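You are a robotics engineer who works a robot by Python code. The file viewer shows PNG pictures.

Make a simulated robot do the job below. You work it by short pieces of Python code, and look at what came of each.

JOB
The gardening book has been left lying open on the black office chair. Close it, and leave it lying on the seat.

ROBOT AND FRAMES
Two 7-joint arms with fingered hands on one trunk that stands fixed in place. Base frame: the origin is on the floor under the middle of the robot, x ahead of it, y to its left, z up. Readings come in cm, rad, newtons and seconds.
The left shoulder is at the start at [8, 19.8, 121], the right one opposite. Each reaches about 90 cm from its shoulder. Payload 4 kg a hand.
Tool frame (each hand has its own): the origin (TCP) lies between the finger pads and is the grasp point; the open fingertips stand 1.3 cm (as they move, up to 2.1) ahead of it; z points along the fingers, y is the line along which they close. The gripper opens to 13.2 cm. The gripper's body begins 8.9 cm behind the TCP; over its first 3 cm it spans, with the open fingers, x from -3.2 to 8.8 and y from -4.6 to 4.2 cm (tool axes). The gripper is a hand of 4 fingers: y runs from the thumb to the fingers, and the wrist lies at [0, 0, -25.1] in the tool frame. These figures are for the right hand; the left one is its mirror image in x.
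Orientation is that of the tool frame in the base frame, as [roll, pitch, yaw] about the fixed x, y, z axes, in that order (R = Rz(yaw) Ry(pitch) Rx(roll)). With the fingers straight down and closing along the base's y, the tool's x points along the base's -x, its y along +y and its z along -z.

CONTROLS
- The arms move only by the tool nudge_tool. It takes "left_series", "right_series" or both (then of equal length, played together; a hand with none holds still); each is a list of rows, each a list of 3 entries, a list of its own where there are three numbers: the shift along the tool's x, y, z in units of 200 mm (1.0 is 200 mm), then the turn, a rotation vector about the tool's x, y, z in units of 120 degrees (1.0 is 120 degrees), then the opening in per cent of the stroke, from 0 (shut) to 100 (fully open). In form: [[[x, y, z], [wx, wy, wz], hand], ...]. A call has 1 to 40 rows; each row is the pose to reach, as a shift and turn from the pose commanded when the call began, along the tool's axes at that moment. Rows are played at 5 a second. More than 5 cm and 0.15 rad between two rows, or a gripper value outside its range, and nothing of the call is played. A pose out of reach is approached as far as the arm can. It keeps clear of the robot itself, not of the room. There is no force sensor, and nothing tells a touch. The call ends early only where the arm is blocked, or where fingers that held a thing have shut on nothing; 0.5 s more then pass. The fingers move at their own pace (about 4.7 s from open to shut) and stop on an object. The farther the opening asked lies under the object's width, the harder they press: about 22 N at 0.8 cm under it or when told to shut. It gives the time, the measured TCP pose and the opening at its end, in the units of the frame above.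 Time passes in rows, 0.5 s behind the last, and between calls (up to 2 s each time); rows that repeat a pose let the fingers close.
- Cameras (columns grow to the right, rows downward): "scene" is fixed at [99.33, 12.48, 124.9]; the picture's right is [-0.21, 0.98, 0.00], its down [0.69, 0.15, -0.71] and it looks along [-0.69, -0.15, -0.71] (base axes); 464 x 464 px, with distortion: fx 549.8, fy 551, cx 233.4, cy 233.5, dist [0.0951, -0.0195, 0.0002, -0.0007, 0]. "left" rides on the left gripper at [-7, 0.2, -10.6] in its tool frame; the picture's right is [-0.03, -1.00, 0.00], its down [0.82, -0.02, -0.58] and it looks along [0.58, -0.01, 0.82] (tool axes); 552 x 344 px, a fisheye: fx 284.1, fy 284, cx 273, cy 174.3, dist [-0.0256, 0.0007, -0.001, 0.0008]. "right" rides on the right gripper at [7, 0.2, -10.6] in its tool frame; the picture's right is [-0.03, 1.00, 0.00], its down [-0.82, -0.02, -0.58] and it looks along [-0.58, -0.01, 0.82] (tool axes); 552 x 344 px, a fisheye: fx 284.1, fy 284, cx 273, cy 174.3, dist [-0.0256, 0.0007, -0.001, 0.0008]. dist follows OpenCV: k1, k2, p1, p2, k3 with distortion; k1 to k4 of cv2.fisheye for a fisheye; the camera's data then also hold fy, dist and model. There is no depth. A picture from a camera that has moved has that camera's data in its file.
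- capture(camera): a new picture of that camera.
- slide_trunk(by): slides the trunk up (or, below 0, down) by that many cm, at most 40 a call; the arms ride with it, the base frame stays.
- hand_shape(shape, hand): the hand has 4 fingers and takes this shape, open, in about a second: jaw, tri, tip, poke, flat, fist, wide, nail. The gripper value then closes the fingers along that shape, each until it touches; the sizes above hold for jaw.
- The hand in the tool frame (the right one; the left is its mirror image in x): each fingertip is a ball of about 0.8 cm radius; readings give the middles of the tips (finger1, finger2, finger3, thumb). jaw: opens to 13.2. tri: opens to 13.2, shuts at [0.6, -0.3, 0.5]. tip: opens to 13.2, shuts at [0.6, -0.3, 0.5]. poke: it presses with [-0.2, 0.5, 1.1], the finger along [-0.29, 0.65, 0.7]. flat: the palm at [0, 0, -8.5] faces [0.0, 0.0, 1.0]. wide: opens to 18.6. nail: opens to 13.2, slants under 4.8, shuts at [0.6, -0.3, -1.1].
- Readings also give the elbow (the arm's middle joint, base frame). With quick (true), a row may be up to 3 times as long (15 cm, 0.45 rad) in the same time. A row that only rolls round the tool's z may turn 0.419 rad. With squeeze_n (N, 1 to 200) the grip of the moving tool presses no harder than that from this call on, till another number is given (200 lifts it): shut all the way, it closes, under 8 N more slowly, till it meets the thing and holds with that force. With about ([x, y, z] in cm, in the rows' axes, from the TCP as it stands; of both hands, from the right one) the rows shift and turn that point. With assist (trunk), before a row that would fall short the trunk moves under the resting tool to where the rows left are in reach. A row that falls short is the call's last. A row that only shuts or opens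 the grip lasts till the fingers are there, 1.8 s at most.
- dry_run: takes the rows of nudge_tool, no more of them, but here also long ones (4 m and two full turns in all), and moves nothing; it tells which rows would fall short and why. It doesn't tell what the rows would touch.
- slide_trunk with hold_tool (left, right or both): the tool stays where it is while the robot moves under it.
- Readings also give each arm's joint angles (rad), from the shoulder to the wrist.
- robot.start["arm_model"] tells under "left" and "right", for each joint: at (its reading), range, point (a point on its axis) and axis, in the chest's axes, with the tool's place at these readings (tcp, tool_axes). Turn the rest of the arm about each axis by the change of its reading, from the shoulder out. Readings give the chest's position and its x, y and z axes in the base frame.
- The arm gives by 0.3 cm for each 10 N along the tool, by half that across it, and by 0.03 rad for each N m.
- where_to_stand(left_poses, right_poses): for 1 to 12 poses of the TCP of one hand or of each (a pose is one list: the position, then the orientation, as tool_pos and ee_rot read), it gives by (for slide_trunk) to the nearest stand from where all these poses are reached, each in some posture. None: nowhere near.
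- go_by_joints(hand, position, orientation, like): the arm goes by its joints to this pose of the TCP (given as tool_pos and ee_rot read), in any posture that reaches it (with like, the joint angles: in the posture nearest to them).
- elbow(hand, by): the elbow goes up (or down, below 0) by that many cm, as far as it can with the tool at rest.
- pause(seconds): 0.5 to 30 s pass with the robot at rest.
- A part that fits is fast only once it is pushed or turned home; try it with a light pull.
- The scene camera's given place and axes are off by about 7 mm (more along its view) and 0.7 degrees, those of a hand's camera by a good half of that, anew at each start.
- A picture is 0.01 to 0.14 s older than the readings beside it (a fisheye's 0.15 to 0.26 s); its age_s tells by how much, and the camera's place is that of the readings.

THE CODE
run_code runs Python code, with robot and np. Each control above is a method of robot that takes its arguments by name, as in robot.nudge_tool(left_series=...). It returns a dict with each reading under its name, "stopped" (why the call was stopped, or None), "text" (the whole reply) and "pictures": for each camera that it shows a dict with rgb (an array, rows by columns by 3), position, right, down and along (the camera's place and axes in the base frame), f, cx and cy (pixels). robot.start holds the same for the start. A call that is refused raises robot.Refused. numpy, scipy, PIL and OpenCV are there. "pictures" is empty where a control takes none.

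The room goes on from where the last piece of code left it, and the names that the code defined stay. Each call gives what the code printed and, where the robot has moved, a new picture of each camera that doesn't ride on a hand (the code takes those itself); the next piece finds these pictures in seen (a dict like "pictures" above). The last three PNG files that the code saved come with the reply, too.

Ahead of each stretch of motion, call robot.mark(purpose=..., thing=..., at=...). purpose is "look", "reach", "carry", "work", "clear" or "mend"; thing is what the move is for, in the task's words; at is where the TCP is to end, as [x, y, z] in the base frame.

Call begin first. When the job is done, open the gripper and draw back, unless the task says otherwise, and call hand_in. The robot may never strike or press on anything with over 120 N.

Request:
begin()

```text
The code runs in /workdir/runs/start0.
time_s: 0.0
left_tool_pos: [35.19, 16.5, 86.37]
left_ee_rot: [-3.141, 0.0, 3.141]
left_opening: 13.21
left_shape: jaw
left_fingertips: [[-1.87, 7.39, 0.51], [1.8, 7.48, 0.5], [1.79, -7.41, 0.57], [-1.77, -7.35, 0.52]]
left_joint angles: [-0.12, -1.026, 1.66, 1.41, 1.911, 2.791, -2.681]
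left_elbow: [6.39, 19.91, 101.11]
right_tool_pos: [36.13, -14.26, 86.4]
right_ee_rot: [-3.14, 0.001, -3.141]
right_opening: 13.21
right_shape: jaw
right_fingertips: [[1.84, 7.36, 0.52], [-1.78, 7.44, 0.45], [-1.78, -7.45, 0.49], [1.78, -7.43, 0.5]]
right_joint angles: [-0.195, -0.96, 1.66, 1.347, 1.241, -2.805, -0.134]
right_elbow: [7.82, -19.84, 100.96]
trunk travel left (down, up): [-61.9, 22.1]
chest position: [0.15, 0.01, 120.88]
chest axes: [[1.0, 0.0, -0.0008], [0.0, 1.0, 0.0], [0.0008, 0.0, 1.0]]
at 0 s; pictures: scene
```

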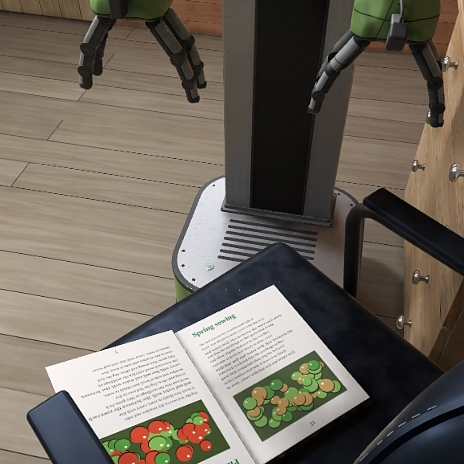

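```python
from PIL import Image
import cv2
print(robot.start.keys())
print(robot.start["arm_model"])
pics={}
for c in ["scene","left","right"]:
    r=robot.capture(camera=c)
    p=r["pictures"][c]; pics[c]=p
    print({k:v for k,v in p.items() if k!='rgb'})
    im=Image.fromarray(p['rgb']); im=im.resize((im.width*2,im.height*2),Image.LANCZOS); im.save(f"{c}0.png")
```

```text
dict_keys(['stopped', 'text', 'time_s', 'left_tool_pos', 'left_ee_rot', 'left_opening', 'left_shape', 'left_fingertips', 'left_joint angles', 'left_elbow', 'right_tool_pos', 'right_ee_rot', 'right_opening', 'right_shape', 'right_fingertips', 'right_joint angles', 'right_elbow', 'trunk travel left (down, up)', 'chest position', 'chest axes', 'pictures', 'arm_model'])
{'left': {'at': [-0.1213, -1.02678, 1.65998, 1.40935, 1.91114, 2.79113, -2.67995], 'range': [[-1.8675, 1.8675], [-1.15192, 2.16421], [-0.45379, 1.65806], [0.03491, 2.56563], [-2.86234, 2.86234], [-2.86234, 2.86234], [-3.00197, 3.00197]], 'point': [[7.9, 19.75, 10.03], [7.91, 19.75, 0.02], [-6.35, 21.49, -8.68], [6.41, 19.93, -20.08], [16.66, 18.68, -18.84], [35.0, 16.45, -9.4], [35.01, 16.45, -16.4]], 'axis': [[-0.0008, 0.0, 1.0], [-0.1209, -0.9927, -0.0001], [-0.1209, -0.9927, -0.0001], [-0.1209, -0.9927, -0.0001], [-0.8838, 0.1077, -0.4553], [-0.776, 0.3857, 0.4991], [-0.0013, 0.0002, 1.0]], 'slides': [False, False, False, False, False, False, False], 'tcp': [35.03, 16.44, -34.53], 'tool_axes': [[-1.0, 0.0, -0.0013], [0.0, 1.0, -0.0002], [0.0013, -0.0002, -1.0]]}, 'right': {'at': [-0.196, -0.95923, 1.65998, 1.34722, 1.24093, -2.80457, -0.13422], 'range': [[-1.8675, 1.8675], [-1.15192, 2.16421], [-0.45379, 1.65806], [0.03491, 2.56563], [-2.86234, 2.86234], [-2.86234, 2.86234], [-3.00197, 3.00197]], 'point': [[7.9, -19.76, 10.02], [7.91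, -19.76, 0.02], [-5.57, -22.43, -9.63], [7.76, -19.79, -20.14], [17.89, -17.78, -18.84], [35.96, -14.19, -9.3], [35.98, -14.2, -16.3]], 'axis': [[0.0008, 0.0, -1.0], [0.1947, -0.9809, 0.0001], [0.1947, -0.9809, 0.0001], [0.1947, -0.9809, 0.0001], [0.8709, 0.173, 0.4601], [0.8599, -0.1153, -0.4972], [0.0033, -0.0014, -1.0]], 'slides': [False, False, False, False, False, False, False], 'tcp': [36.04, -14.22, -34.43], 'tool_axes': [[-1.0, -0.0014, -0.0032], [-0.0014, 1.0, -0.0014], [0.0033, -0.0014, -1.0]]}}
{'position': array([ 99.33,  12.48, 124.9 ]), 'right': array([-0.2146,  0.9767,  0.    ]), 'down': array([ 0.6924,  0.1521, -0.7053]), 'along': array([-0.6889, -0.1513, -0.7089]), 'f': 549.8, 'cx': 233.4, 'cy': 233.5, 'fy': 551.0, 'dist': array([ 0.0951, -0.0195,  0.0002, -0.0007,  0.    ]), 'model': 'radial', 'age_s': 0.072}
{'position': array([42.27, 16.62, 96.91]), 'right': array([ 2.440e-02, -9.997e-01,  7.000e-04]), 'down': array([-0.8162, -0.0195,  0.5773]), 'along': array([-0.5772, -0.0146, -0.8165]), 'f': 284.1, 'cx': 273.0, 'cy': 174.3, 'fy': 284.0, 'dist': array([-0.0256,  0.0007, -0.001 ,  0.0008]), 'model': 'fisheye', 'age_s': 0.17}
{'position': array([ 29.25, -14.01,  97.05]), 'right': array([ 0.0234,  0.9997, -0.002 ]), 'down': array([ 0.815 , -0.0179,  0.5791]), 'along': array([ 0.5789, -0.0152, -0.8152]), 'f': 284.1, 'cx': 273.0, 'cy': 174.3, 'fy': 284.0, 'dist': array([-0.0256,  0.0007, -0.001 ,  0.0008]), 'model': 'fisheye', 'age_s': 0.21}
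at 0 s; pictures: scene0.png, left0.png, right0.png
```

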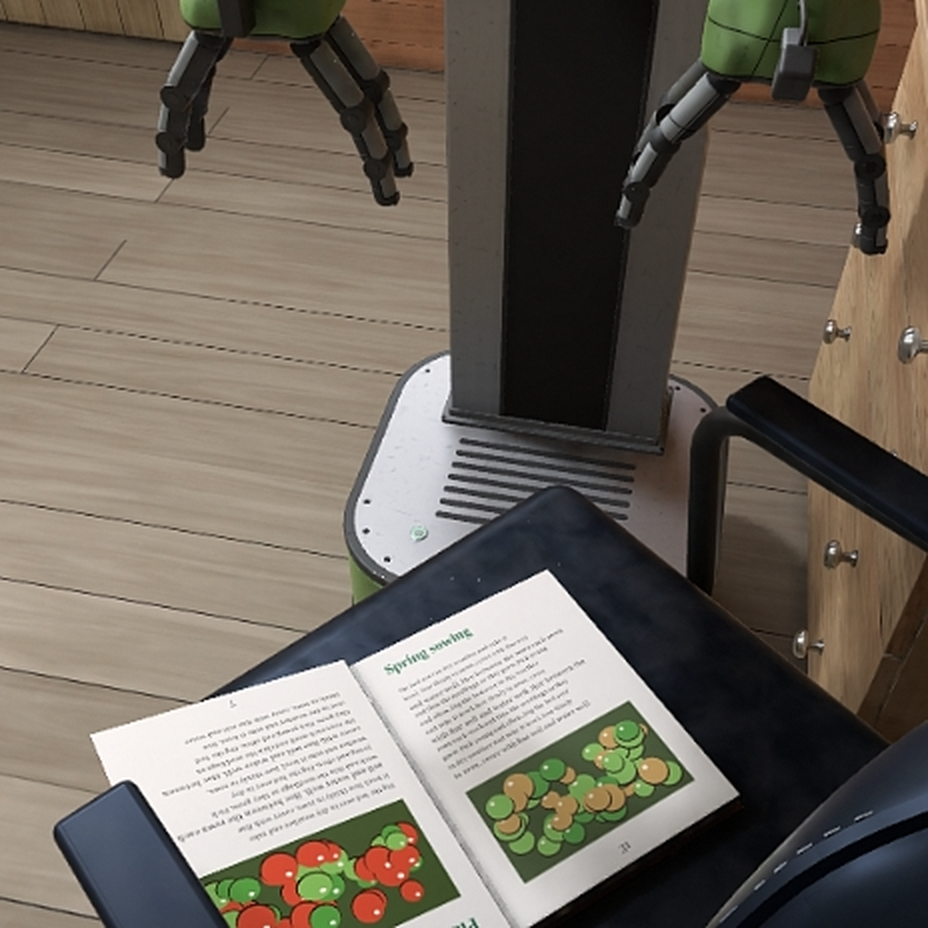

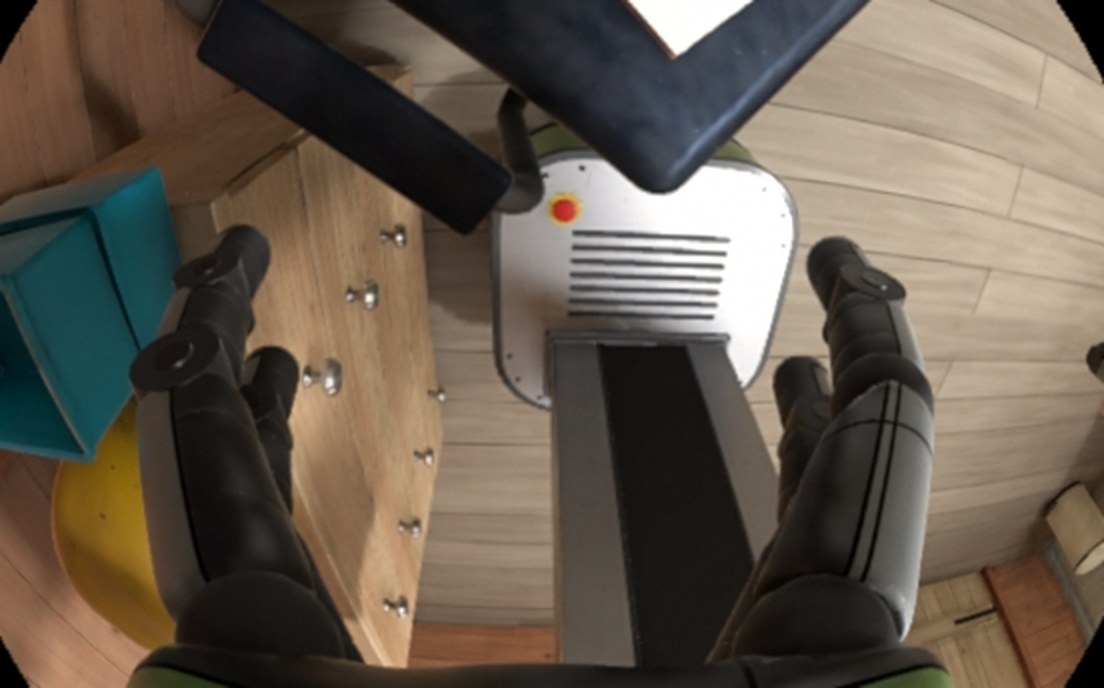

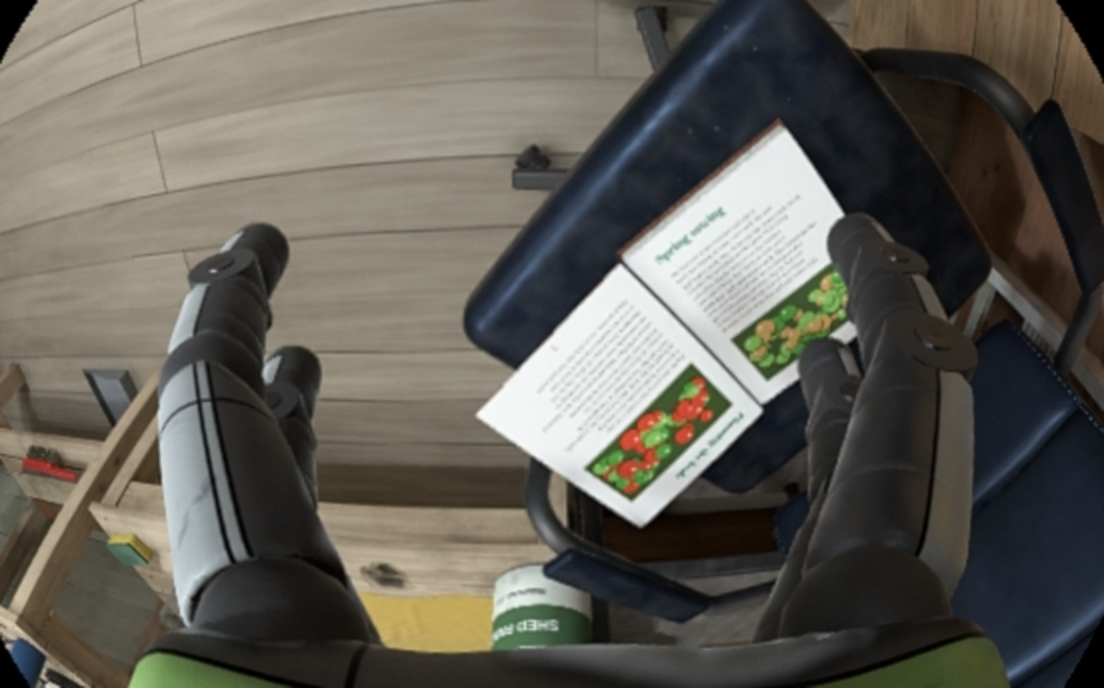

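```python
def crop(p,box,s,name,gamma=1.0):
    a=p['rgb'].astype(float)/255
    a=(a**gamma*255).astype(np.uint8)
    im=Image.fromarray(a).crop(box); im=im.resize((im.width*s,im.height*s),Image.BICUBIC); im.save(name)
crop(pics['right'],(220,40,460,320),4,'a.png',0.7)
crop(pics['scene'],(10,270,250,464),5,'b.png',0.7)
crop(pics['scene'],(220,230,464,464),4,'c.png',0.6)
```

```text
at 0 s; pictures: a.png, b.png, c.png
```

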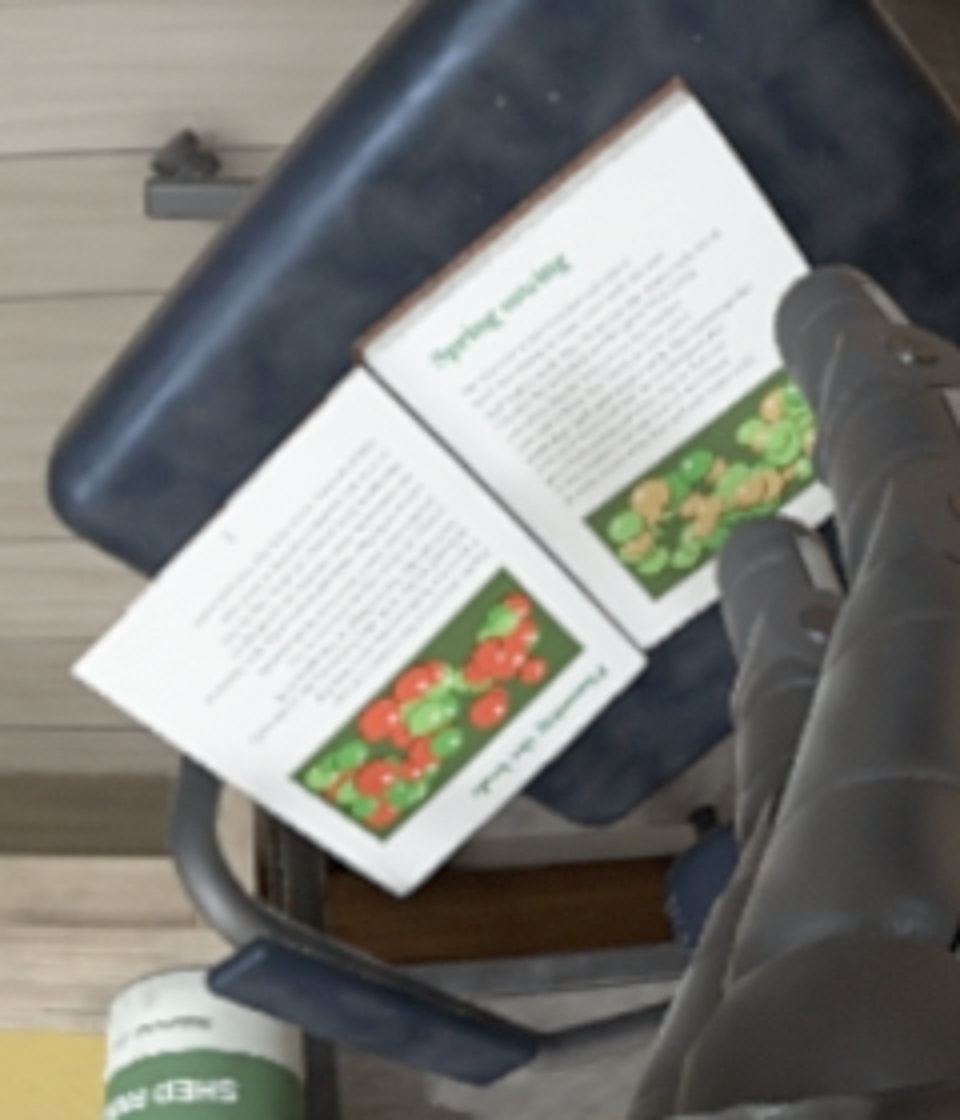

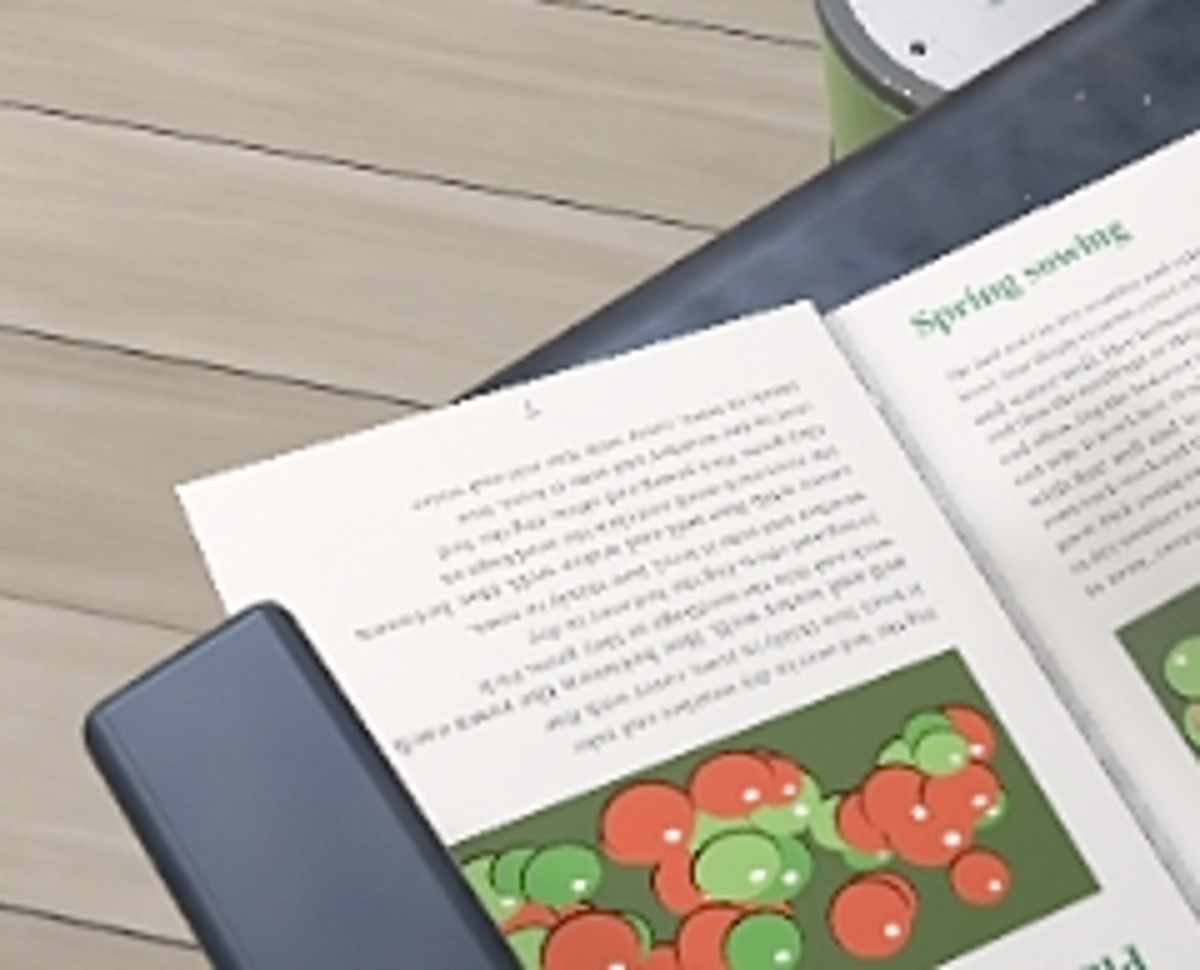

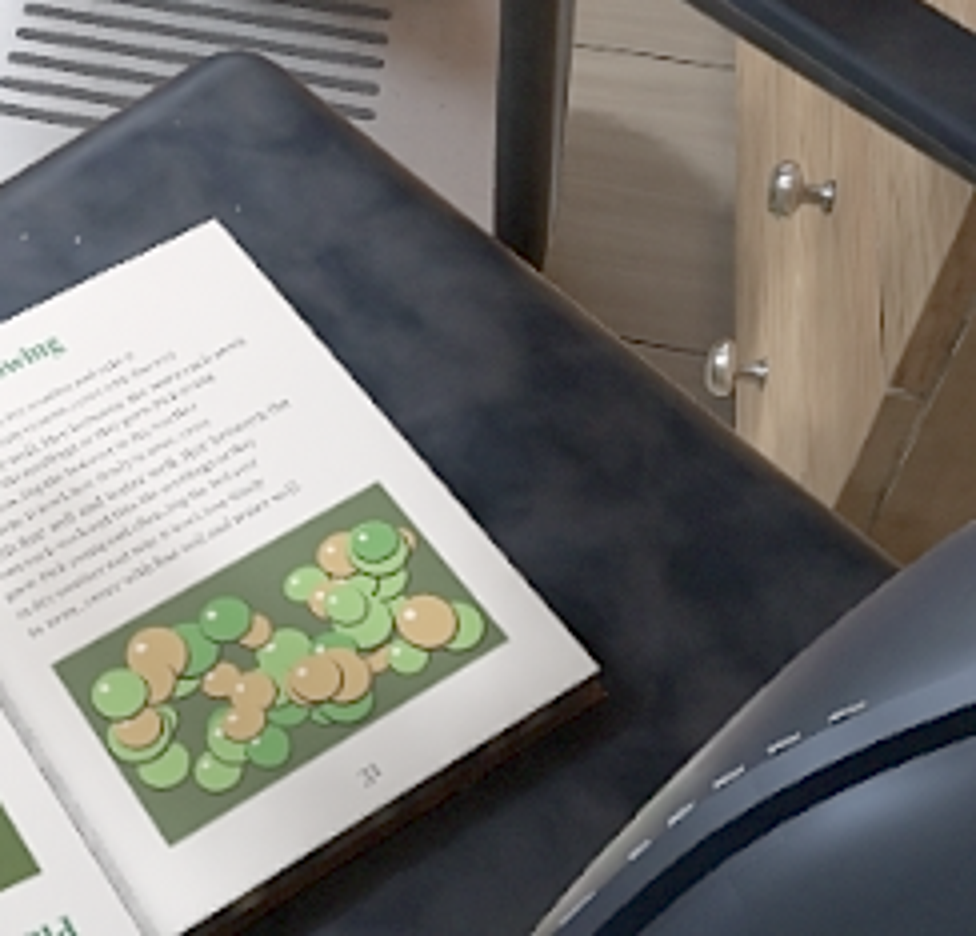

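```python
np.set_printoptions(precision=2,suppress=True)
def K(p): return np.array([[p['f'],0,p['cx']],[0,p['fy'],p['cy']],[0,0,1.]])
def ray(p,uv):
    pt=np.array([[uv]],float)
    if p['model']=='fisheye': n=cv2.fisheye.undistortPoints(pt,K(p),np.array(p['dist'],float))[0,0]
    else: n=cv2.undistortPoints(pt,K(p),np.array(p['dist'],float))[0,0]
    d=n[0]*np.array(p['right'])+n[1]*np.array(p['down'])+np.array(p['along'])
    return np.array(p['position'],float),d/np.linalg.norm(d)
def proj(p,P):
    P=np.atleast_2d(P).astype(float)-p['position']
    c=np.stack([P@p['right'],P@p['down'],P@p['along']],1)
    if p['model']=='fisheye': return cv2.fisheye.projectPoints(c[None],np.zeros(3),np.zeros(3),K(p),np.array(p['dist'],float))[0][0]
    return cv2.projectPoints(c,np.zeros(3),np.zeros(3),K(p),np.array(p['dist'],float))[0][:,0]
def tri(*obs):
    A=np.zeros((3,3));b=np.zeros(3);rs=[]
    for p,uv in obs:
        o,d=ray(p,uv);M=np.eye(3)-np.outer(d,d);A+=M;b+=M@o;rs.append((o,M))
    X=np.linalg.solve(A,b)
    return X,[round(float(np.linalg.norm(M@(X-o))),2) for o,M in rs]
def onz(p,uv,z):
    o,d=ray(p,uv);return o+d*(z-o[2])/d[2]
S,Rr,L=pics['scene'],pics['right'],pics['left']
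fa=lambda x,y:(220+x/4-.5,40+y/4-.5)
fb=lambda x,y:(10+x/5-.5,270+y/5-.5)
fc=lambda x,y:(220+x/4-.5,230+y/4-.5)
f2=lambda x,y:(x/2-.5,y/2-.5)
pts={}
for n,o in dict(
 cover_corner=[(Rr,fa(71,669)),(S,fb(175,488))],
 cover_spine=[(Rr,fa(357,366)),(S,fb(808,298))],
 block_corner=[(Rr,fa(683,91)),(S,fc(215,219)),(L,f2(677,55))],
 block_corner2=[(Rr,fa(683,91)),(S,fc(215,219))],
 tom1=[(Rr,fa(502,567)),(S,fb(958,647))],
 tom2=[(Rr,fa(585,650)),(S,fb(1102,888))],
 pot1=[(Rr,fa(583,519)),(S,fc(51,665))],
 pot2=[(Rr,fa(655,602)),(S,fc(171,846))],
 seven=[(Rr,fa(229,537)),(S,fb(531,409))],
 arm1=[(Rr,fa(262,938)),(S,fb(275,600))],
 arm2=[(Rr,fa(207,982)),(S,fb(85,720))],
 speck1=[(Rr,fa(502,101)),(S,fc(24,237))],
 speck2=[(Rr,fa(554,97)),(S,fc(78,240))],
 ).items():
    pts[n],e=tri(*o);print(n,pts[n],e)
```

```text
cover_corner [ 64.67 -21.67  57.52] [0.03, 0.03]
cover_spine [51.74 -8.2  52.31] [0.13, 0.13]
block_corner [38.66  6.03 51.24] [0.38, 0.28, 0.21]
block_corner2 [38.66  5.9  51.38] [0.31, 0.31]
tom1 [62.54 -0.43 52.92] [0.16, 0.16]
tom2 [68.28  5.03 52.89] [0.16, 0.16]
pot1 [60.52  3.72 51.81] [0.07, 0.07]
pot2 [66.06  9.01 51.75] [0.16, 0.16]
seven [ 58.94 -14.09  55.08] [0.03, 0.03]
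arm1 [ 72.1  -12.97  67.73] [0.06, 0.06]
arm2 [ 75.62 -15.59  67.91] [0.11, 0.11]
speck1 [40.1  -2.03 49.94] [0.09, 0.09]
speck2 [39.78  0.29 49.95] [0.11, 0.11]
at 0 s; pictures: none, as the robot has not moved
```

```python
s=np.array([0.724,0.690,0]);s/=np.linalg.norm(s);u=np.array([s[1],-s[0],0]);zz=np.array([0,0,1.])
O=np.array([51.74,-8.2,0])
def bk(P): P=np.array(P)-O; return np.array([P@u,P@s,P[2]])
for n in pts: print(n,bk(pts[n]))
n_=np.cross(pts['cover_corner']-pts['cover_spine'],s);n_/=np.linalg.norm(n_)
def onplane(p,uv,P0,n):
    o,d=ray(p,uv);return o+d*((P0-o)@n)/(d@n)
print('cover far corners',bk(onplane(Rr,fa(403,897),pts['cover_corner'],n_)),bk(onplane(Rr,fa(648,660),pts['cover_corner'],n_)))
print('block far',bk(onz(S,fc(601,668),51.7)),bk(onz(S,fc(215,219),51.7)),bk(onz(S,fb(825,316),51.7)))
print('back cover',bk(onz(Rr,fa(678,76),50)),bk(onz(Rr,fa(352,345),50)),bk(onz(S,fc(606,697),50)))
print('arm R far',bk(onz(Rr,fa(540,1047),67.8)),bk(onz(Rr,fa(487,1085),67.8)), bk(onz(S,fb(520,968),67.8)),bk(onz(S,fb(215,968),67.8)))
for q in [(50,490),(150,578),(420,0),(250,185),(530,795),(590,825),(720,745),(880,0),(958,120)]: print('seat',q,bk(onz(Rr,fa(*q),48.5)),onz(Rr,fa(*q),48.5))
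print('armL',tri((S,f2(728,402)),(L,f2(514,178))),tri((S,f2(765,376)),(L,f2(466,234))))
print('back',tri((S,fc(847,712)),(Rr,f2(1060,378))))
crop(pics['right'],(400,0,552,344),3,'a.png',0.6)
```

```text
cover_corner [18.67  0.07 57.52]
cover_spine [-0.    0.   52.31]
block_corner [-19.33   0.35  51.24]
block_corner2 [-19.23   0.25  51.38]
tom1 [ 1.82 13.18 52.92]
tom2 [ 1.83 21.1  52.89]
pot1 [-2.57 14.58 51.81]
pot2 [-2.58 22.24 51.75]
seven [ 9.23  1.15 55.08]
arm1 [17.5  11.45 67.73]
arm2 [21.82 12.19 67.91]
speck1 [-12.5   -4.17  49.94]
speck2 [-14.4   -2.8   49.95]
cover far corners [18.85 25.4  57.57] [-0.06 25.02 52.29]
block far [-19.57  24.78  51.7 ] [-19.4    0.49  51.7 ] [-0.42  0.55 51.7 ]
back cover [-19.4    0.04  50.  ] [ 0.15  0.02 50.  ] [-19.83  25.18  50.  ]
arm R far [14.82 30.94 67.8 ] [19.39 32.43 67.8 ] [15.98 22.02 67.8 ] [21.19 18.72 67.8 ]
seat (50, 490) [16.9  -4.08 48.5 ] [ 60.45 -23.25  48.5 ]
seat (150, 578) [17.38  3.43 48.5 ] [ 66.21 -18.42  48.5 ]
seat (420, 0) [-12.74  -9.57  48.5 ] [36.03 -5.58 48.5 ]
seat (250, 185) [-1.57 -8.42 48.5 ] [ 44.56 -12.88  48.5 ]
seat (530, 795) [12.99 33.41 48.5 ] [84.89  5.45 48.5 ]
seat (590, 825) [11.85 39.49 48.5 ] [88.5  10.47 48.5 ]
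seat (720, 745) [ 1.15 39.69 48.5 ] [81.26 18.35 48.5 ]
seat (880, 0) [-30.7    4.13  48.5 ] [33.55 16.87 48.5 ]
seat (958, 120) [-31.32  12.08  48.5 ] [38.88 22.81 48.5 ]
armL (array([32.98, 18.25, 68.22]), [0.15, 0.15]) (array([29.89, 20.83, 68.7 ]), [0.14, 0.14])
back (array([58.29, 32.43, 64.45]), [5.71, 5.71])
at 0 s; pictures: a.png
```

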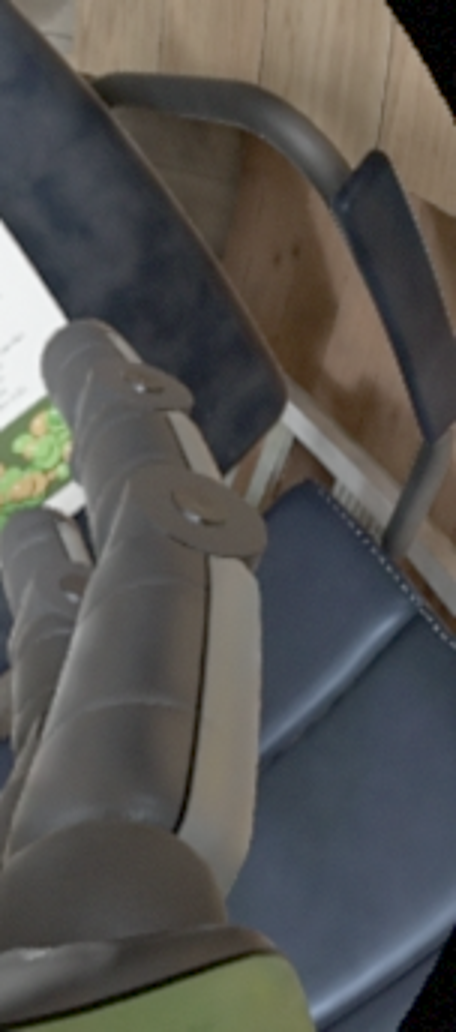

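```python
from scipy.spatial.transform import Rotation as Rot
from scipy.optimize import least_squares
AM=robot.start['arm_model']
def fk(side,q,chest):
    m=AM[side];R=np.eye(3);t=np.zeros(3);P=[]
    for i in range(7):
        a=np.array(m['axis'][i]);a=a/np.linalg.norm(a);p=np.array(m['point'][i])
        P.append(R@p+t+chest)
        Ri=Rot.from_rotvec(a*(q[i]-m['at'][i])).as_matrix()
        t=R@(p-Ri@p)+t;R=R@Ri
    return R@np.array(m['tcp'])+t+chest,R@np.array(m['tool_axes']).T,np.array(P)
def ik(side,P,R,q0,chest):
    rg=np.array(AM[side]['range']);q0=np.clip(q0,rg[:,0]+1e-3,rg[:,1]-1e-3)
    def f(q):
        p,r,_=fk(side,q,chest)
        return np.r_[p-P,20*Rot.from_matrix(r@R.T).as_rotvec(),0.02*(q-q0)]
    o=least_squares(f,q0,bounds=(rg[:,0],rg[:,1]))
    return o.x,np.linalg.norm(o.fun[:6])
H=O+zz*52.0
def pose(th,rad=16,sd=1.8,pitch=15,sgn=1):
    th=np.radians(th);r=np.cos(th)*u+np.sin(th)*zz
    P=H+rad*r+sd*s
    R=np.stack([sgn*r,np.cross(s,sgn*r),s],1)
    R=Rot.from_rotvec(-u*np.radians(pitch)).as_matrix()@R
    return P,R
def pl(P,R): return [*map(float,P),*map(float,Rot.from_matrix(R).as_euler('xyz'))]
print(pose(15))
for sgn in (1,-1):
  for pitch in (15,25):
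    ps=[pl(*pose(15,sd=-6,pitch=pitch,sgn=sgn))]+[pl(*pose(t,pitch=pitch,sgn=sgn)) for t in (15,50,90,130,168)]+[pl(*pose(168,sd=-5,pitch=pitch,sgn=sgn))]
    print(sgn,pitch,robot.where_to_stand(right_poses=ps)['text'])
q0=np.array(robot.start['right_joint angles']);ch0=np.array(robot.start['chest position'])
rng=np.random.default_rng(0)
for dz in (-12,-20):
  ch=ch0+zz*dz
  for sgn in (1,-1):
    for j6 in (-1.5,1.5):
        best=None
        for k in range(8):
            qs=np.array([0.3,0,1,0.8,rng.uniform(-2.5,2.5),j6,rng.uniform(-3,3)])
            q,e=ik('right',*pose(15,sgn=sgn),qs,ch)
            if np.sign(q[5])==np.sign(j6) and (best is None or e<best[1]):best=(q,e)
        if best is None: continue
        q=best[0];print('dz',dz,'sgn',sgn,'j6',j6)
        for t in range(15,171,5):
            q,e=ik('right',*pose(t,sgn=sgn),q,ch)
            if t in(15,50,90,130,170):print('  ',t,q,round(e,2))
```

```text
(array([ 63.71, -18.15,  56.14]), array([[ 0.71, -0.  ,  0.7 ],
       [-0.65, -0.36,  0.67],
       [ 0.25, -0.93, -0.26]]))
1 15 by: -30.0
1 25 by: -30.0
-1 15 by: -30.0
-1 25 by: -30.0
dz -12 sgn 1 j6 -1.5
   15 [ 0.38  0.22  0.36  0.49  1.88 -1.26  1.23] 0.0
   50 [ 0.32 -0.22  0.66  0.99  1.7  -1.25  1.02] 0.0
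   90 [ 0.14 -0.55  0.69  1.42  1.54 -1.09  0.48] 0.0
   130 [-0.17 -0.64  0.48  1.6   1.47 -0.69 -0.36] 0.0
   170 [-0.42 -0.38  0.03  1.53  2.01 -0.4  -1.74] 0.0
dz -12 sgn 1 j6 1.5
   15 [ 0.38  0.22  0.38  0.46 -1.96  1.26 -2.63] 0.0
   50 [ 0.32 -0.24  0.7   0.95 -2.13  1.25 -2.83] 0.0
   90 [ 0.11 -0.1  -0.21  2.02 -2.36  1.09 -3.  ] 1.18
   130 [-0.41 -0.32 -0.21  2.09 -2.68  0.44 -3.  ] 3.4
   170 [-0.69 -0.13 -0.45  1.66 -2.86 -0.36 -3.  ] 3.72
dz -12 sgn -1 j6 -1.5
   15 [ 0.38  0.23  0.34  0.51  1.88 -1.26 -1.91] 0.0
   50 [ 0.32 -0.21  0.64  1.01  1.7  -1.25 -2.12] 0.0
   90 [ 0.14 -0.54  0.67  1.43  1.54 -1.09 -2.65] 0.0
   130 [-0.27 -0.29 -0.21  2.1   1.01 -0.66 -3.  ] 2.25
   170 [-0.42 -0.17 -0.4   1.75 -1.35  0.4  -1.93] 0.0
dz -12 sgn -1 j6 1.5
   15 [ 0.38  0.21  0.43  0.39 -1.94  1.26  0.49] 0.0
   50 [ 0.32 -0.27  0.79  0.86 -2.11  1.24  0.29] 0.0
   90 [ 0.14 -0.63  0.86  1.29 -2.15  1.07 -0.15] 0.0
   130 [-0.17 -0.73  0.65  1.48 -1.97  0.68 -0.78] 0.0
   170 [-0.42 -0.43  0.13  1.47 -1.32  0.4  -1.96] 0.0
dz -20 sgn 1 j6 -1.5
   15 [ 0.38 -0.09  1.13  0.1   1.85 -1.27  1.3 ] 0.0
   50 [ 0.32 -0.55  1.51  0.43  1.72 -1.24  0.97] 0.0
   90 [ 0.14 -1.05  1.61  0.93  1.58 -1.06  0.4 ] 0.0
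   130 [-0.17 -1.14  1.28  1.32  1.45 -0.7  -0.33] 0.0
   170 [-0.42 -0.81  0.69  1.44  1.58 -0.38 -1.3 ] 0.0
dz -20 sgn 1 j6 1.5
   15 [ 0.42  1.09 -0.45  0.03 -1.84  1.58  3.  ] 5.19
   50 [ 0.4   1.19 -0.45  0.03 -2.07  1.8   2.52] 10.22
   90 [ 0.28  1.1  -0.45  0.03 -2.07  2.04  1.59] 16.02
   130 [ 0.01  0.84 -0.45  0.03 -1.68  2.09  0.51] 17.28
   170 [-0.32  0.67 -0.45  0.03 -1.14  1.93 -0.32] 12.73
dz -20 sgn -1 j6 -1.5
   15 [ 0.38 -0.1   0.9   0.47  1.78 -1.28 -1.68] 0.0
   50 [ 0.32 -0.46  1.14  0.87  1.65 -1.29 -1.97] 0.0
   90 [ 0.14 -0.81  1.15  1.33  1.48 -1.14 -2.5 ] 0.0
   130 [-0.17 -0.44  0.06  2.13  1.16 -0.86 -3.  ] 0.0
   170 [-0.64 -0.37 -0.21  2.01  0.09 -0.16 -3.  ] 2.48
dz -20 sgn -1 j6 1.5
   15 [ 0.38 -0.1   1.1   0.16 -2.01  1.27  0.62] 0.0
   50 [ 0.32 -0.55  1.46  0.49 -2.13  1.24  0.31] 0.0
   90 [ 0.14 -1.03  1.58  0.96 -2.15  1.07 -0.16] 0.0
   130 [-0.17 -1.14  1.29  1.31 -2.05  0.69 -0.69] 0.0
   170 [-0.42 -0.82  0.71  1.43 -1.74  0.38 -1.5 ] 0.0
at 0 s; pictures: scene
```

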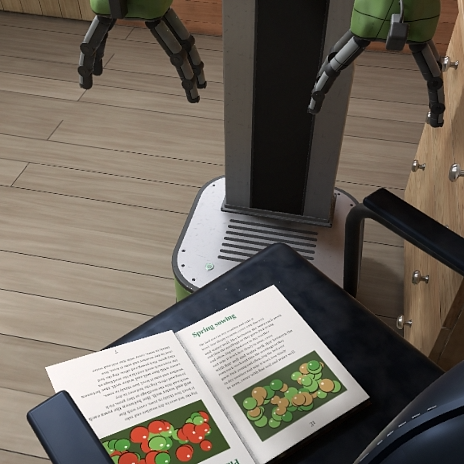

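```python
from scipy.spatial.transform import Slerp
st=robot.start
def cur(side,r): return np.array(r[side+'_tool_pos'],float),Rot.from_euler('xyz',r[side+'_ee_rot']).as_matrix()
def rows(base,path):
    P0,R0=base
    return [[(R0.T@(P-P0)/20).tolist(),(Rot.from_matrix(R0.T@R).as_rotvec()/np.radians(120)).tolist(),float(g)] for P,R,g in path]
def line(a,b,n,g0,g1=None):
    g1=g0 if g1 is None else g1
    sl=Slerp([0,1],Rot.from_matrix([a[1],b[1]]))
    return [(a[0]+(b[0]-a[0])*t,sl(t).as_matrix(),g0+(g1-g0)*t) for t in np.linspace(0,1,n+1)[1:]]
cR=cur('right',st);cL=cur('left',st)
for dz in (8,10,12,15,20,25):
    up=lambda p:(p[0]+zz*dz,p[1])
    path=line(cR,up(pose(15,sd=-6,pitch=18)),16,40)+[(*up(pose(t,pitch=18)),20) for t in np.linspace(15,168,18)]+[(*up(pose(168,sd=-5,pitch=18)),20)]
    print(dz,robot.dry_run(right_series=rows(cR,path))['text'])
    print('  L',robot.dry_run(left_series=rows(cL,line(cL,up(cL),6,100)))['text'])
print('dresser knobs',tri((S,f2(908,345)),(L,f2(332,376))),tri((S,f2(832,555)),(L,f2(400,236))))
```

```text
8 right hand would fall short: row 10, 11, 12, 13, 14, 15, 16, 17, 18, 19, 20, 21 (row 10: joint 7 at its end (1 is at the shoulder); short by 0.5 cm and 0.035 rad; another posture of the arm reaches the last pose; with assist the robot looks for a place from which the rows are in reach)
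right fingertips at the last pose, as now bent (base frame): [[39.2, 1.8, 70.5], [41.5, -0.9, 69.8], [36.1, -1.7, 56.0], [33.9, 1.0, 56.7]]
  L left hand would fall short: row 1, 2, 3, 4, 5, 6 (row 1: joint 3, 6 at its end (1 is at the shoulder); short by 0.7 cm and 0.0 rad; the last pose is in reach with the trunk moved by 10.0 cm; with assist the robot looks for a place from which the rows are in reach)
left fingertips at the last pose, as now bent (base frame): [[36.9, 23.8, 93.9], [33.3, 23.8, 93.9], [33.3, 9.0, 93.9], [36.9, 9.0, 93.9]]
10 right hand would fall short: row 10, 11, 12, 13, 14, 15, 16, 17, 18, 19, 20, 21 (row 10: joint 7 at its end (1 is at the shoulder); short by 0.4 cm and 0.035 rad; another posture of the arm reaches the last pose; with assist the robot looks for a place from which the rows are in reach)
right fingertips at the last pose, as now bent (base frame): [[39.2, 1.8, 72.5], [41.5, -0.9, 71.8], [36.1, -1.7, 58.0], [33.9, 1.0, 58.7]]
  L left hand would fall short: row 1, 2, 3, 4, 5, 6 (row 1: joint 3, 6 at its end (1 is at the shoulder); short by 1.0 cm and 0.0 rad; the last pose is in reach with the trunk moved by 10.0 cm; with assist the robot looks for a place from which the rows are in reach)
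left fingertips at the last pose, as now bent (base frame): [[36.9, 23.8, 95.9], [33.3, 23.8, 95.9], [33.3, 9.0, 95.9], [36.9, 9.0, 95.9]]
12 right hand would fall short: row 11, 12, 13, 14, 15, 16, 17, 18, 19, 20, 21 (row 11: joint 7 at its end (1 is at the shoulder); short by 2.0 cm and 0.192 rad; another posture of the arm reaches the last pose; with assist the robot looks for a place from which the rows are in reach)
right fingertips at the last pose, as now bent (base frame): [[39.2, 1.8, 74.5], [41.5, -0.9, 73.8], [36.1, -1.7, 60.0], [33.9, 1.0, 60.7]]
  L left hand would fall short: row 1, 2, 3, 4, 5, 6 (row 1: joint 3, 6 at its end (1 is at the shoulder); short by 1.4 cm and 0.0 rad; the last pose is in reach with the trunk moved by 15.0 cm; with assist the robot looks for a place from which the rows are in reach)
left fingertips at the last pose, as now bent (base frame): [[36.9, 23.8, 97.9], [33.3, 23.8, 97.9], [33.3, 9.0, 97.9], [36.9, 9.0, 97.9]]
15 right hand would fall short: row 11, 12, 13, 14, 15, 16, 17, 18, 19, 20, 21 (row 11: joint 7 at its end (1 is at the shoulder); short by 1.7 cm and 0.175 rad; another posture of the arm reaches the last pose; with assist the robot looks for a place from which the rows are in reach)
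right fingertips at the last pose, as now bent (base frame): [[39.2, 1.8, 77.5], [41.5, -0.9, 76.8], [36.1, -1.7, 63.0], [33.9, 1.0, 63.7]]
  L left hand would fall short: row 1, 2, 3, 4, 5, 6 (row 1: joint 3, 6 at its end (1 is at the shoulder); short by 1.9 cm and 0.0 rad; the last pose is in reach with the trunk moved by 15.0 cm; with assist the robot looks for a place from which the rows are in reach)
left fingertips at the last pose, as now bent (base frame): [[36.9, 23.8, 100.9], [33.3, 23.8, 100.9], [33.3, 9.0, 100.9], [36.9, 9.0, 100.9]]
20 right hand would fall short: row 11, 12, 13, 14, 15, 16, 17, 18, 19, 20, 21 (row 11: joint 7 at its end (1 is at the shoulder); short by 1.1 cm and 0.122 rad; another posture of the arm reaches the last pose; with assist the robot looks for a place from which the rows are in reach)
right fingertips at the last pose, as now bent (base frame): [[39.2, 1.8, 82.5], [41.4, -0.9, 81.8], [36.1, -1.7, 68.0], [33.8, 1.0, 68.7]]
  L left hand would fall short: row 1, 2, 3, 4, 5, 6 (row 1: joint 3, 6 at its end (1 is at the shoulder); short by 2.8 cm and 0.0 rad; the last pose is in reach with the trunk moved by 20.0 cm; with assist the robot looks for a place from which the rows are in reach)
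left fingertips at the last pose, as now bent (base frame): [[36.9, 23.8, 105.9], [33.3, 23.8, 105.9], [33.3, 9.0, 105.9], [36.9, 9.0, 105.9]]
25 right hand would fall short: row 11, 12, 13, 14, 15, 16, 17, 18, 19, 20, 21, 24 (row 11: joint 7 at its end (1 is at the shoulder); short by 0.7 cm and 0.07 rad; another posture of the arm reaches the last pose; with assist the robot looks for a place from which the rows are in reach)
right fingertips at the last pose, as now bent (base frame): [[39.2, 1.8, 87.5], [41.4, -0.9, 86.8], [36.1, -1.7, 73.0], [33.8, 1.0, 73.7]]
  L left hand would fall short: row 1, 2, 3, 4, 5, 6 (row 1: joint 3, 6 at its end (1 is at the shoulder); short by 3.6 cm and 0.0 rad; no clear posture reaches the last pose from here; with assist the robot looks for a place from which the rows are in reach)
left fingertips at the last pose, as now bent (base frame): [[36.9, 23.8, 110.9], [33.3, 23.8, 110.9], [33.3, 9.0, 110.9], [36.9, 9.0, 110.9]]
dresser knobs (array([13.71, 34.24, 61.15]), [0.19, 0.19]) (array([13.61, 34.49, 32.04]), [0.03, 0.03])
at 0 s; pictures: scene
```

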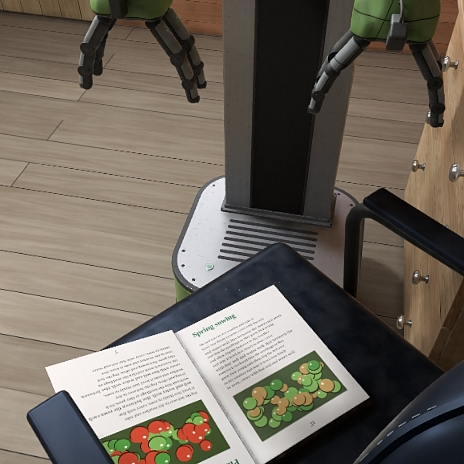

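```python
DZ=18;PIT=18
Pg,Rg=pose(15,pitch=PIT)
pre=(Pg-9*Rg[:,2],Rg)
up=lambda p:(p[0]+zz*DZ,p[1])
q1,e=ik('right',*up(pre),np.array([0.45,-0.3,1,0.7,1.8,-1.4,1.2]),ch0);print(pre[0],q1,e)
qL0=np.array(st['left_joint angles']);qL1=qL0+np.array([0.12,0.05,-0.1,0.5,0,-0.15,0])
def jpath(side,qa,qb,A,B,n,g0,g1):
    out=[]
    Ra=fk(side,qa,ch0)[1];Rb=fk(side,qb,ch0)[1]
    ca=Rot.from_matrix(A[1]@Ra.T).as_rotvec();cb=Rot.from_matrix(B[1]@Rb.T).as_rotvec()
    for t in np.linspace(0,1,n+1)[1:]:
        R=Rot.from_rotvec(ca*(1-t)+cb*t).as_matrix()@fk(side,qa+(qb-qa)*t,ch0)[1]
        out.append((A[0]+(B[0]-A[0])*t,R,g0+(g1-g0)*t))
    return out
rv=Rot.from_matrix(cR[1].T@Rg).as_rotvec();print(np.degrees(np.linalg.norm(rv)),rv)
def steps(base,path):
    a=[base]+[p[:2] for p in path]
    return max(np.linalg.norm(a[i+1][0]-a[i][0]) for i in range(len(path))),max(Rot.from_matrix(a[i][1].T@a[i+1][1]).magnitude() for i in range(len(path))),sum(Rot.from_matrix(a[i][1].T@a[i+1][1]).magnitude() for i in range(len(path)))
N=30
pR=jpath('right',q0,q1,cR,up(pre),N,100,38)
Lgoal=(np.array([40,20,101.]),Rot.from_rotvec([0,-np.radians(32),0]).as_matrix()@cL[1])
pL=line(cL,Lgoal,N,100)
print(steps(cR,pR),steps(cL,pL))
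print(robot.dry_run(right_series=rows(cR,pR),left_series=rows(cL,pL))['text'])
full=pR[1::2]+[(*up(pose(t,pitch=PIT)),20) for t in np.linspace(15,168,20)]+[(*up(pose(168,sd=-5,pitch=PIT)),20)]
print(robot.dry_run(right_series=rows(cR,full))['text'])
q=q0
for P,R,g in pR[2::3]:
    q,e=ik('right',P,R,q,ch0);print(q,round(e,2),P,R[:,2])
```

```text
[ 57.51 -24.05  58.92] [ 0.57 -0.29  1.06  0.57  1.75 -1.52  1.6 ] 1.489613717155852e-05
154.64195545286003 [ 0.83 -1.4  -2.15]
(np.float64(0.8450917394886773), 0.1281297015308256, 3.6429186989953815) (np.float64(0.5264377139478796), 0.01861684535460635, 0.5585053606381855)
right hand would fall short: row 27, 28, 29, 30 (row 27: joint 7 at its end (1 is at the shoulder); short by 0.2 cm and 1.326 rad; another posture of the arm reaches the last pose; with assist the robot looks for a place from which the rows are in reach)
left fingertips at the last pose, as now bent (base frame): [[41.7, 27.3, 101.6], [38.6, 27.3, 99.7], [38.6, 12.5, 99.7], [41.7, 12.5, 101.6]]
right fingertips at the last pose, as now bent (base frame): [[58.9, -27.7, 70.5], [56.3, -25.4, 69.7], [56.8, -19.6, 83.3], [59.4, -21.9, 84.1]]
right hand would fall short: row 14, 15, 16, 17, 18, 19, 20 (row 14: joint 7 at its end (1 is at the shoulder); short by 0.4 cm and 1.257 rad; another posture of the arm reaches the last pose; with assist the robot looks for a place from which the rows are in reach)
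right fingertips at the last pose, as now bent (base frame): [[39.2, 1.8, 80.5], [41.5, -0.9, 79.8], [36.1, -1.7, 66.0], [33.9, 1.0, 66.7]]
[-0.03 -0.84  1.66  1.18  1.39 -2.79  0.06] 0.0 [ 38.27 -15.24  85.45] [-0.05  0.14 -0.99]
[ 0.11 -0.72  1.66  0.99  1.47 -2.71  0.21] 0.0 [ 40.41 -16.22  84.5 ] [-0.07  0.29 -0.95]
[ 0.23 -0.6   1.63  0.81  1.53 -2.61  0.36] 0.0 [ 42.54 -17.2   83.56] [-0.07  0.43 -0.9 ]
[ 0.32 -0.49  1.57  0.67  1.58 -2.5   0.52] 0.0 [ 44.68 -18.18  82.61] [-0.03  0.56 -0.83]
[ 0.41 -0.4   1.5   0.55  1.61 -2.37  0.68] 0.0 [ 46.82 -19.16  81.66] [ 0.05  0.67 -0.74]
[ 0.48 -0.33  1.43  0.46  1.64 -2.23  0.84] 0.0 [ 48.96 -20.13  80.71] [ 0.15  0.75 -0.65]
[ 0.53 -0.28  1.37  0.39  1.66 -2.07  1.  ] 0.0 [ 51.1  -21.11  79.77] [ 0.27  0.79 -0.55]
[ 0.57 -0.27  1.33  0.33  1.69 -1.89  1.15] 0.0 [ 53.23 -22.09  78.82] [ 0.41  0.79 -0.46]
[ 0.58 -0.28  1.3   0.28  1.73 -1.7   1.31] 0.0 [ 55.37 -23.07  77.87] [ 0.55  0.74 -0.38]
[ 0.57 -0.31  1.29  0.23  1.77 -1.48  1.46] 0.0 [ 57.51 -24.05  76.92] [ 0.69  0.66 -0.31]
at 0 s; pictures: scene
```

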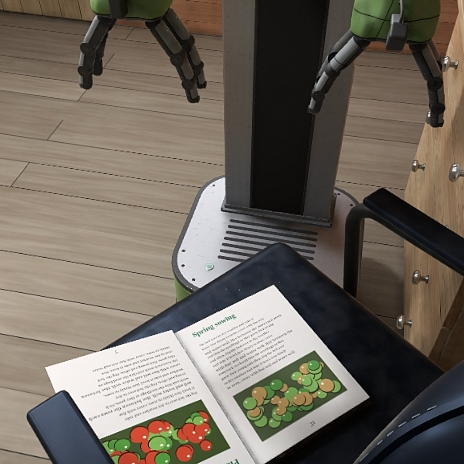

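```python
def rows(base,path):
    P0,R0=base;out=[];prev=np.zeros(3)
    for P,R,g in path:
        v=Rot.from_matrix(R0.T@R).as_rotvec();a=np.linalg.norm(v)
        if a>1e-6:
            w=v/a*(a-2*np.pi)
            if np.linalg.norm(w-prev)<np.linalg.norm(v-prev): v=w
        prev=v
        out.append([(R0.T@(P-P0)/20).tolist(),(v/np.radians(120)).tolist(),float(g)])
    return out
print([round(np.linalg.norm(r[1])*120) for r in rows(cR,pR)])
print(robot.dry_run(right_series=rows(cR,pR),left_series=rows(cL,pL))['text'])
print(robot.dry_run(right_series=rows(cR,full))['text'])
```

```text
[6, 13, 19, 26, 32, 39, 45, 52, 59, 66, 73, 79, 86, 93, 100, 107, 114, 121, 128, 135, 142, 149, 156, 164, 171, 178, 185, 192, 198, 205]
every row is in reach
left fingertips at the last pose, as now bent (base frame): [[41.7, 27.3, 101.6], [38.6, 27.3, 99.7], [38.6, 12.5, 99.7], [41.7, 12.5, 101.6]]
right fingertips at the last pose, as now bent (base frame): [[58.9, -27.7, 70.5], [56.3, -25.4, 69.7], [56.8, -19.6, 83.3], [59.4, -21.9, 84.1]]
every row is in reach
right fingertips at the last pose, as now bent (base frame): [[39.2, 1.8, 80.5], [41.5, -0.9, 79.8], [36.1, -1.7, 66.0], [33.9, 1.0, 66.7]]
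at 0 s; pictures: scene
```

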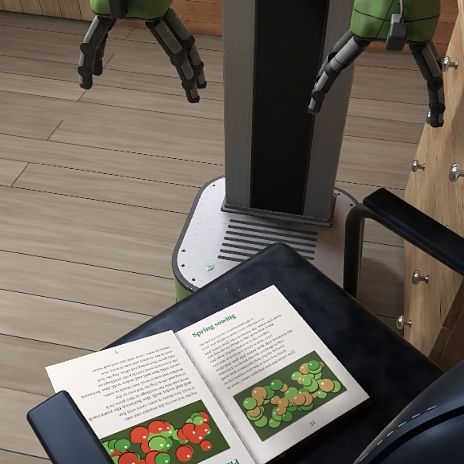

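```python
robot.mark(purpose="reach",thing="open cover of the gardening book",at=pre[0].tolist())
r=robot.nudge_tool(right_series=rows(cR,pR),left_series=rows(cL,pL));print(r['text'])
def shot(c,name,sc=2,gamma=0.8):
    p=robot.capture(camera=c)['pictures'][c]
    h,w=p['rgb'].shape[:2];crop(p,(0,0,w,h),sc,name,gamma);return p
R1=shot('right','a.png');L1=shot('left','b.png')
```

```text
time_s: 7.2
left_tool_pos: [39.82, 19.97, 101.12]
left_ee_rot: [-3.139, 0.555, 3.14]
left_opening: 13.21
left_shape: jaw
left_fingertips: [[-1.87, 7.39, 0.51], [1.8, 7.48, 0.5], [1.79, -7.41, 0.57], [-1.77, -7.35, 0.52]]
left_joint angles: [0.014, -1.002, 1.583, 1.951, 2.082, 2.608, -2.651]
left_elbow: [6.1, 19.41, 99.32]
right_tool_pos: [57.6, -24.06, 77.18]
right_ee_rot: [-1.894, -0.247, -0.724]
right_opening: 5.01
right_shape: jaw
right_fingertips: [[1.75, 3.32, 0.47], [-1.87, 3.21, 0.48], [-1.8, -3.3, 0.53], [1.81, -3.32, 0.53]]
right_joint angles: [0.572, -0.319, 1.318, 0.23, 1.775, -1.489, 1.471]
right_elbow: [17.21, -25.51, 98.56]
left joints allow a turn about the tool's z of: [0.524, -5.76]
right joints allow a turn about the tool's z of: [1.571, -4.712]
trunk travel left (down, up): [-61.9, 22.1]
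chest position: [0.01, -0.0, 120.57]
chest axes: [[1.0, 0.0, -0.0011], [0.0, 1.0, 0.0004], [0.0011, -0.0004, 1.0]]
at 7 s; pictures: scene, a.png, b.png
```

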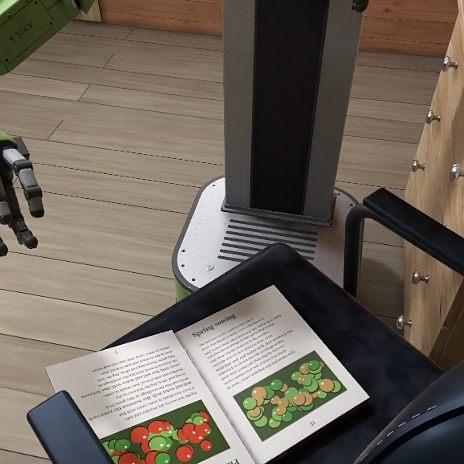

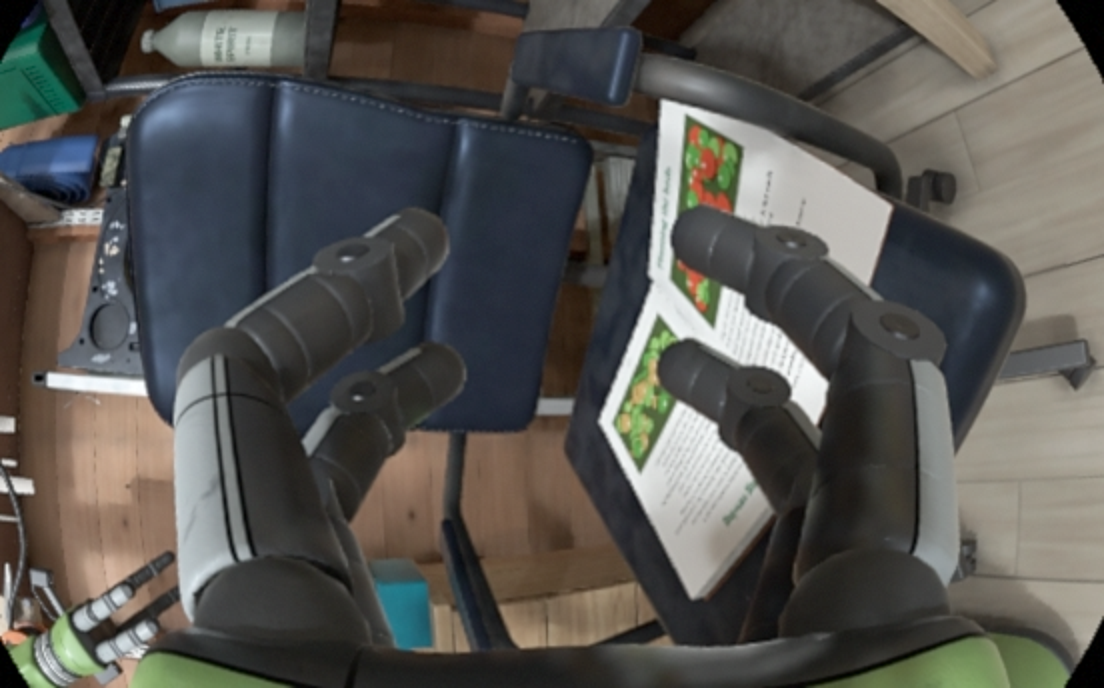

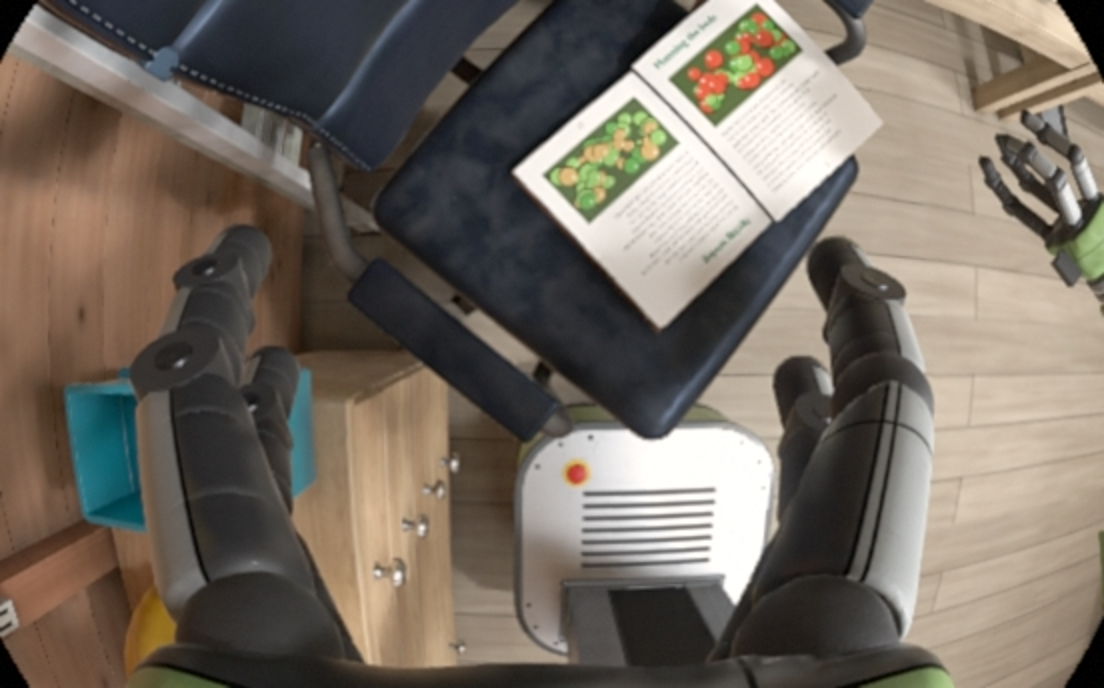

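```python
r=robot.slide_trunk(by=-DZ);print(r['text'])
R2=shot('right','a.png');L2=shot('left','b.png')
```

```text
time_s: 9.8
left_tool_pos: [39.83, 19.83, 82.97]
left_ee_rot: [-3.139, 0.555, 3.14]
left_opening: 13.21
left_shape: jaw
left_fingertips: [[-1.87, 7.39, 0.51], [1.8, 7.48, 0.5], [1.79, -7.41, 0.57], [-1.77, -7.35, 0.52]]
left_joint angles: [0.016, -0.92, 1.492, 1.988, 2.019, 2.683, -2.716]
left_elbow: [6.86, 19.63, 80.84]
right_tool_pos: [57.58, -23.91, 59.21]
right_ee_rot: [-1.893, -0.25, -0.724]
right_opening: 5.01
right_shape: jaw
right_fingertips: [[1.75, 3.32, 0.47], [-1.87, 3.21, 0.48], [-1.8, -3.3, 0.53], [1.81, -3.32, 0.53]]
right_joint angles: [0.572, -0.307, 1.227, 0.333, 1.77, -1.497, 1.499]
right_elbow: [16.54, -25.47, 80.13]
trunk travel left (down, up): [-43.9, 40.1]
chest position: [0.13, -0.09, 103.21]
chest axes: [[1.0, 0.0, -0.001], [0.0, 1.0, 0.0004], [0.001, -0.0004, 1.0]]
at 10 s; pictures: scene, a.png, b.png
```

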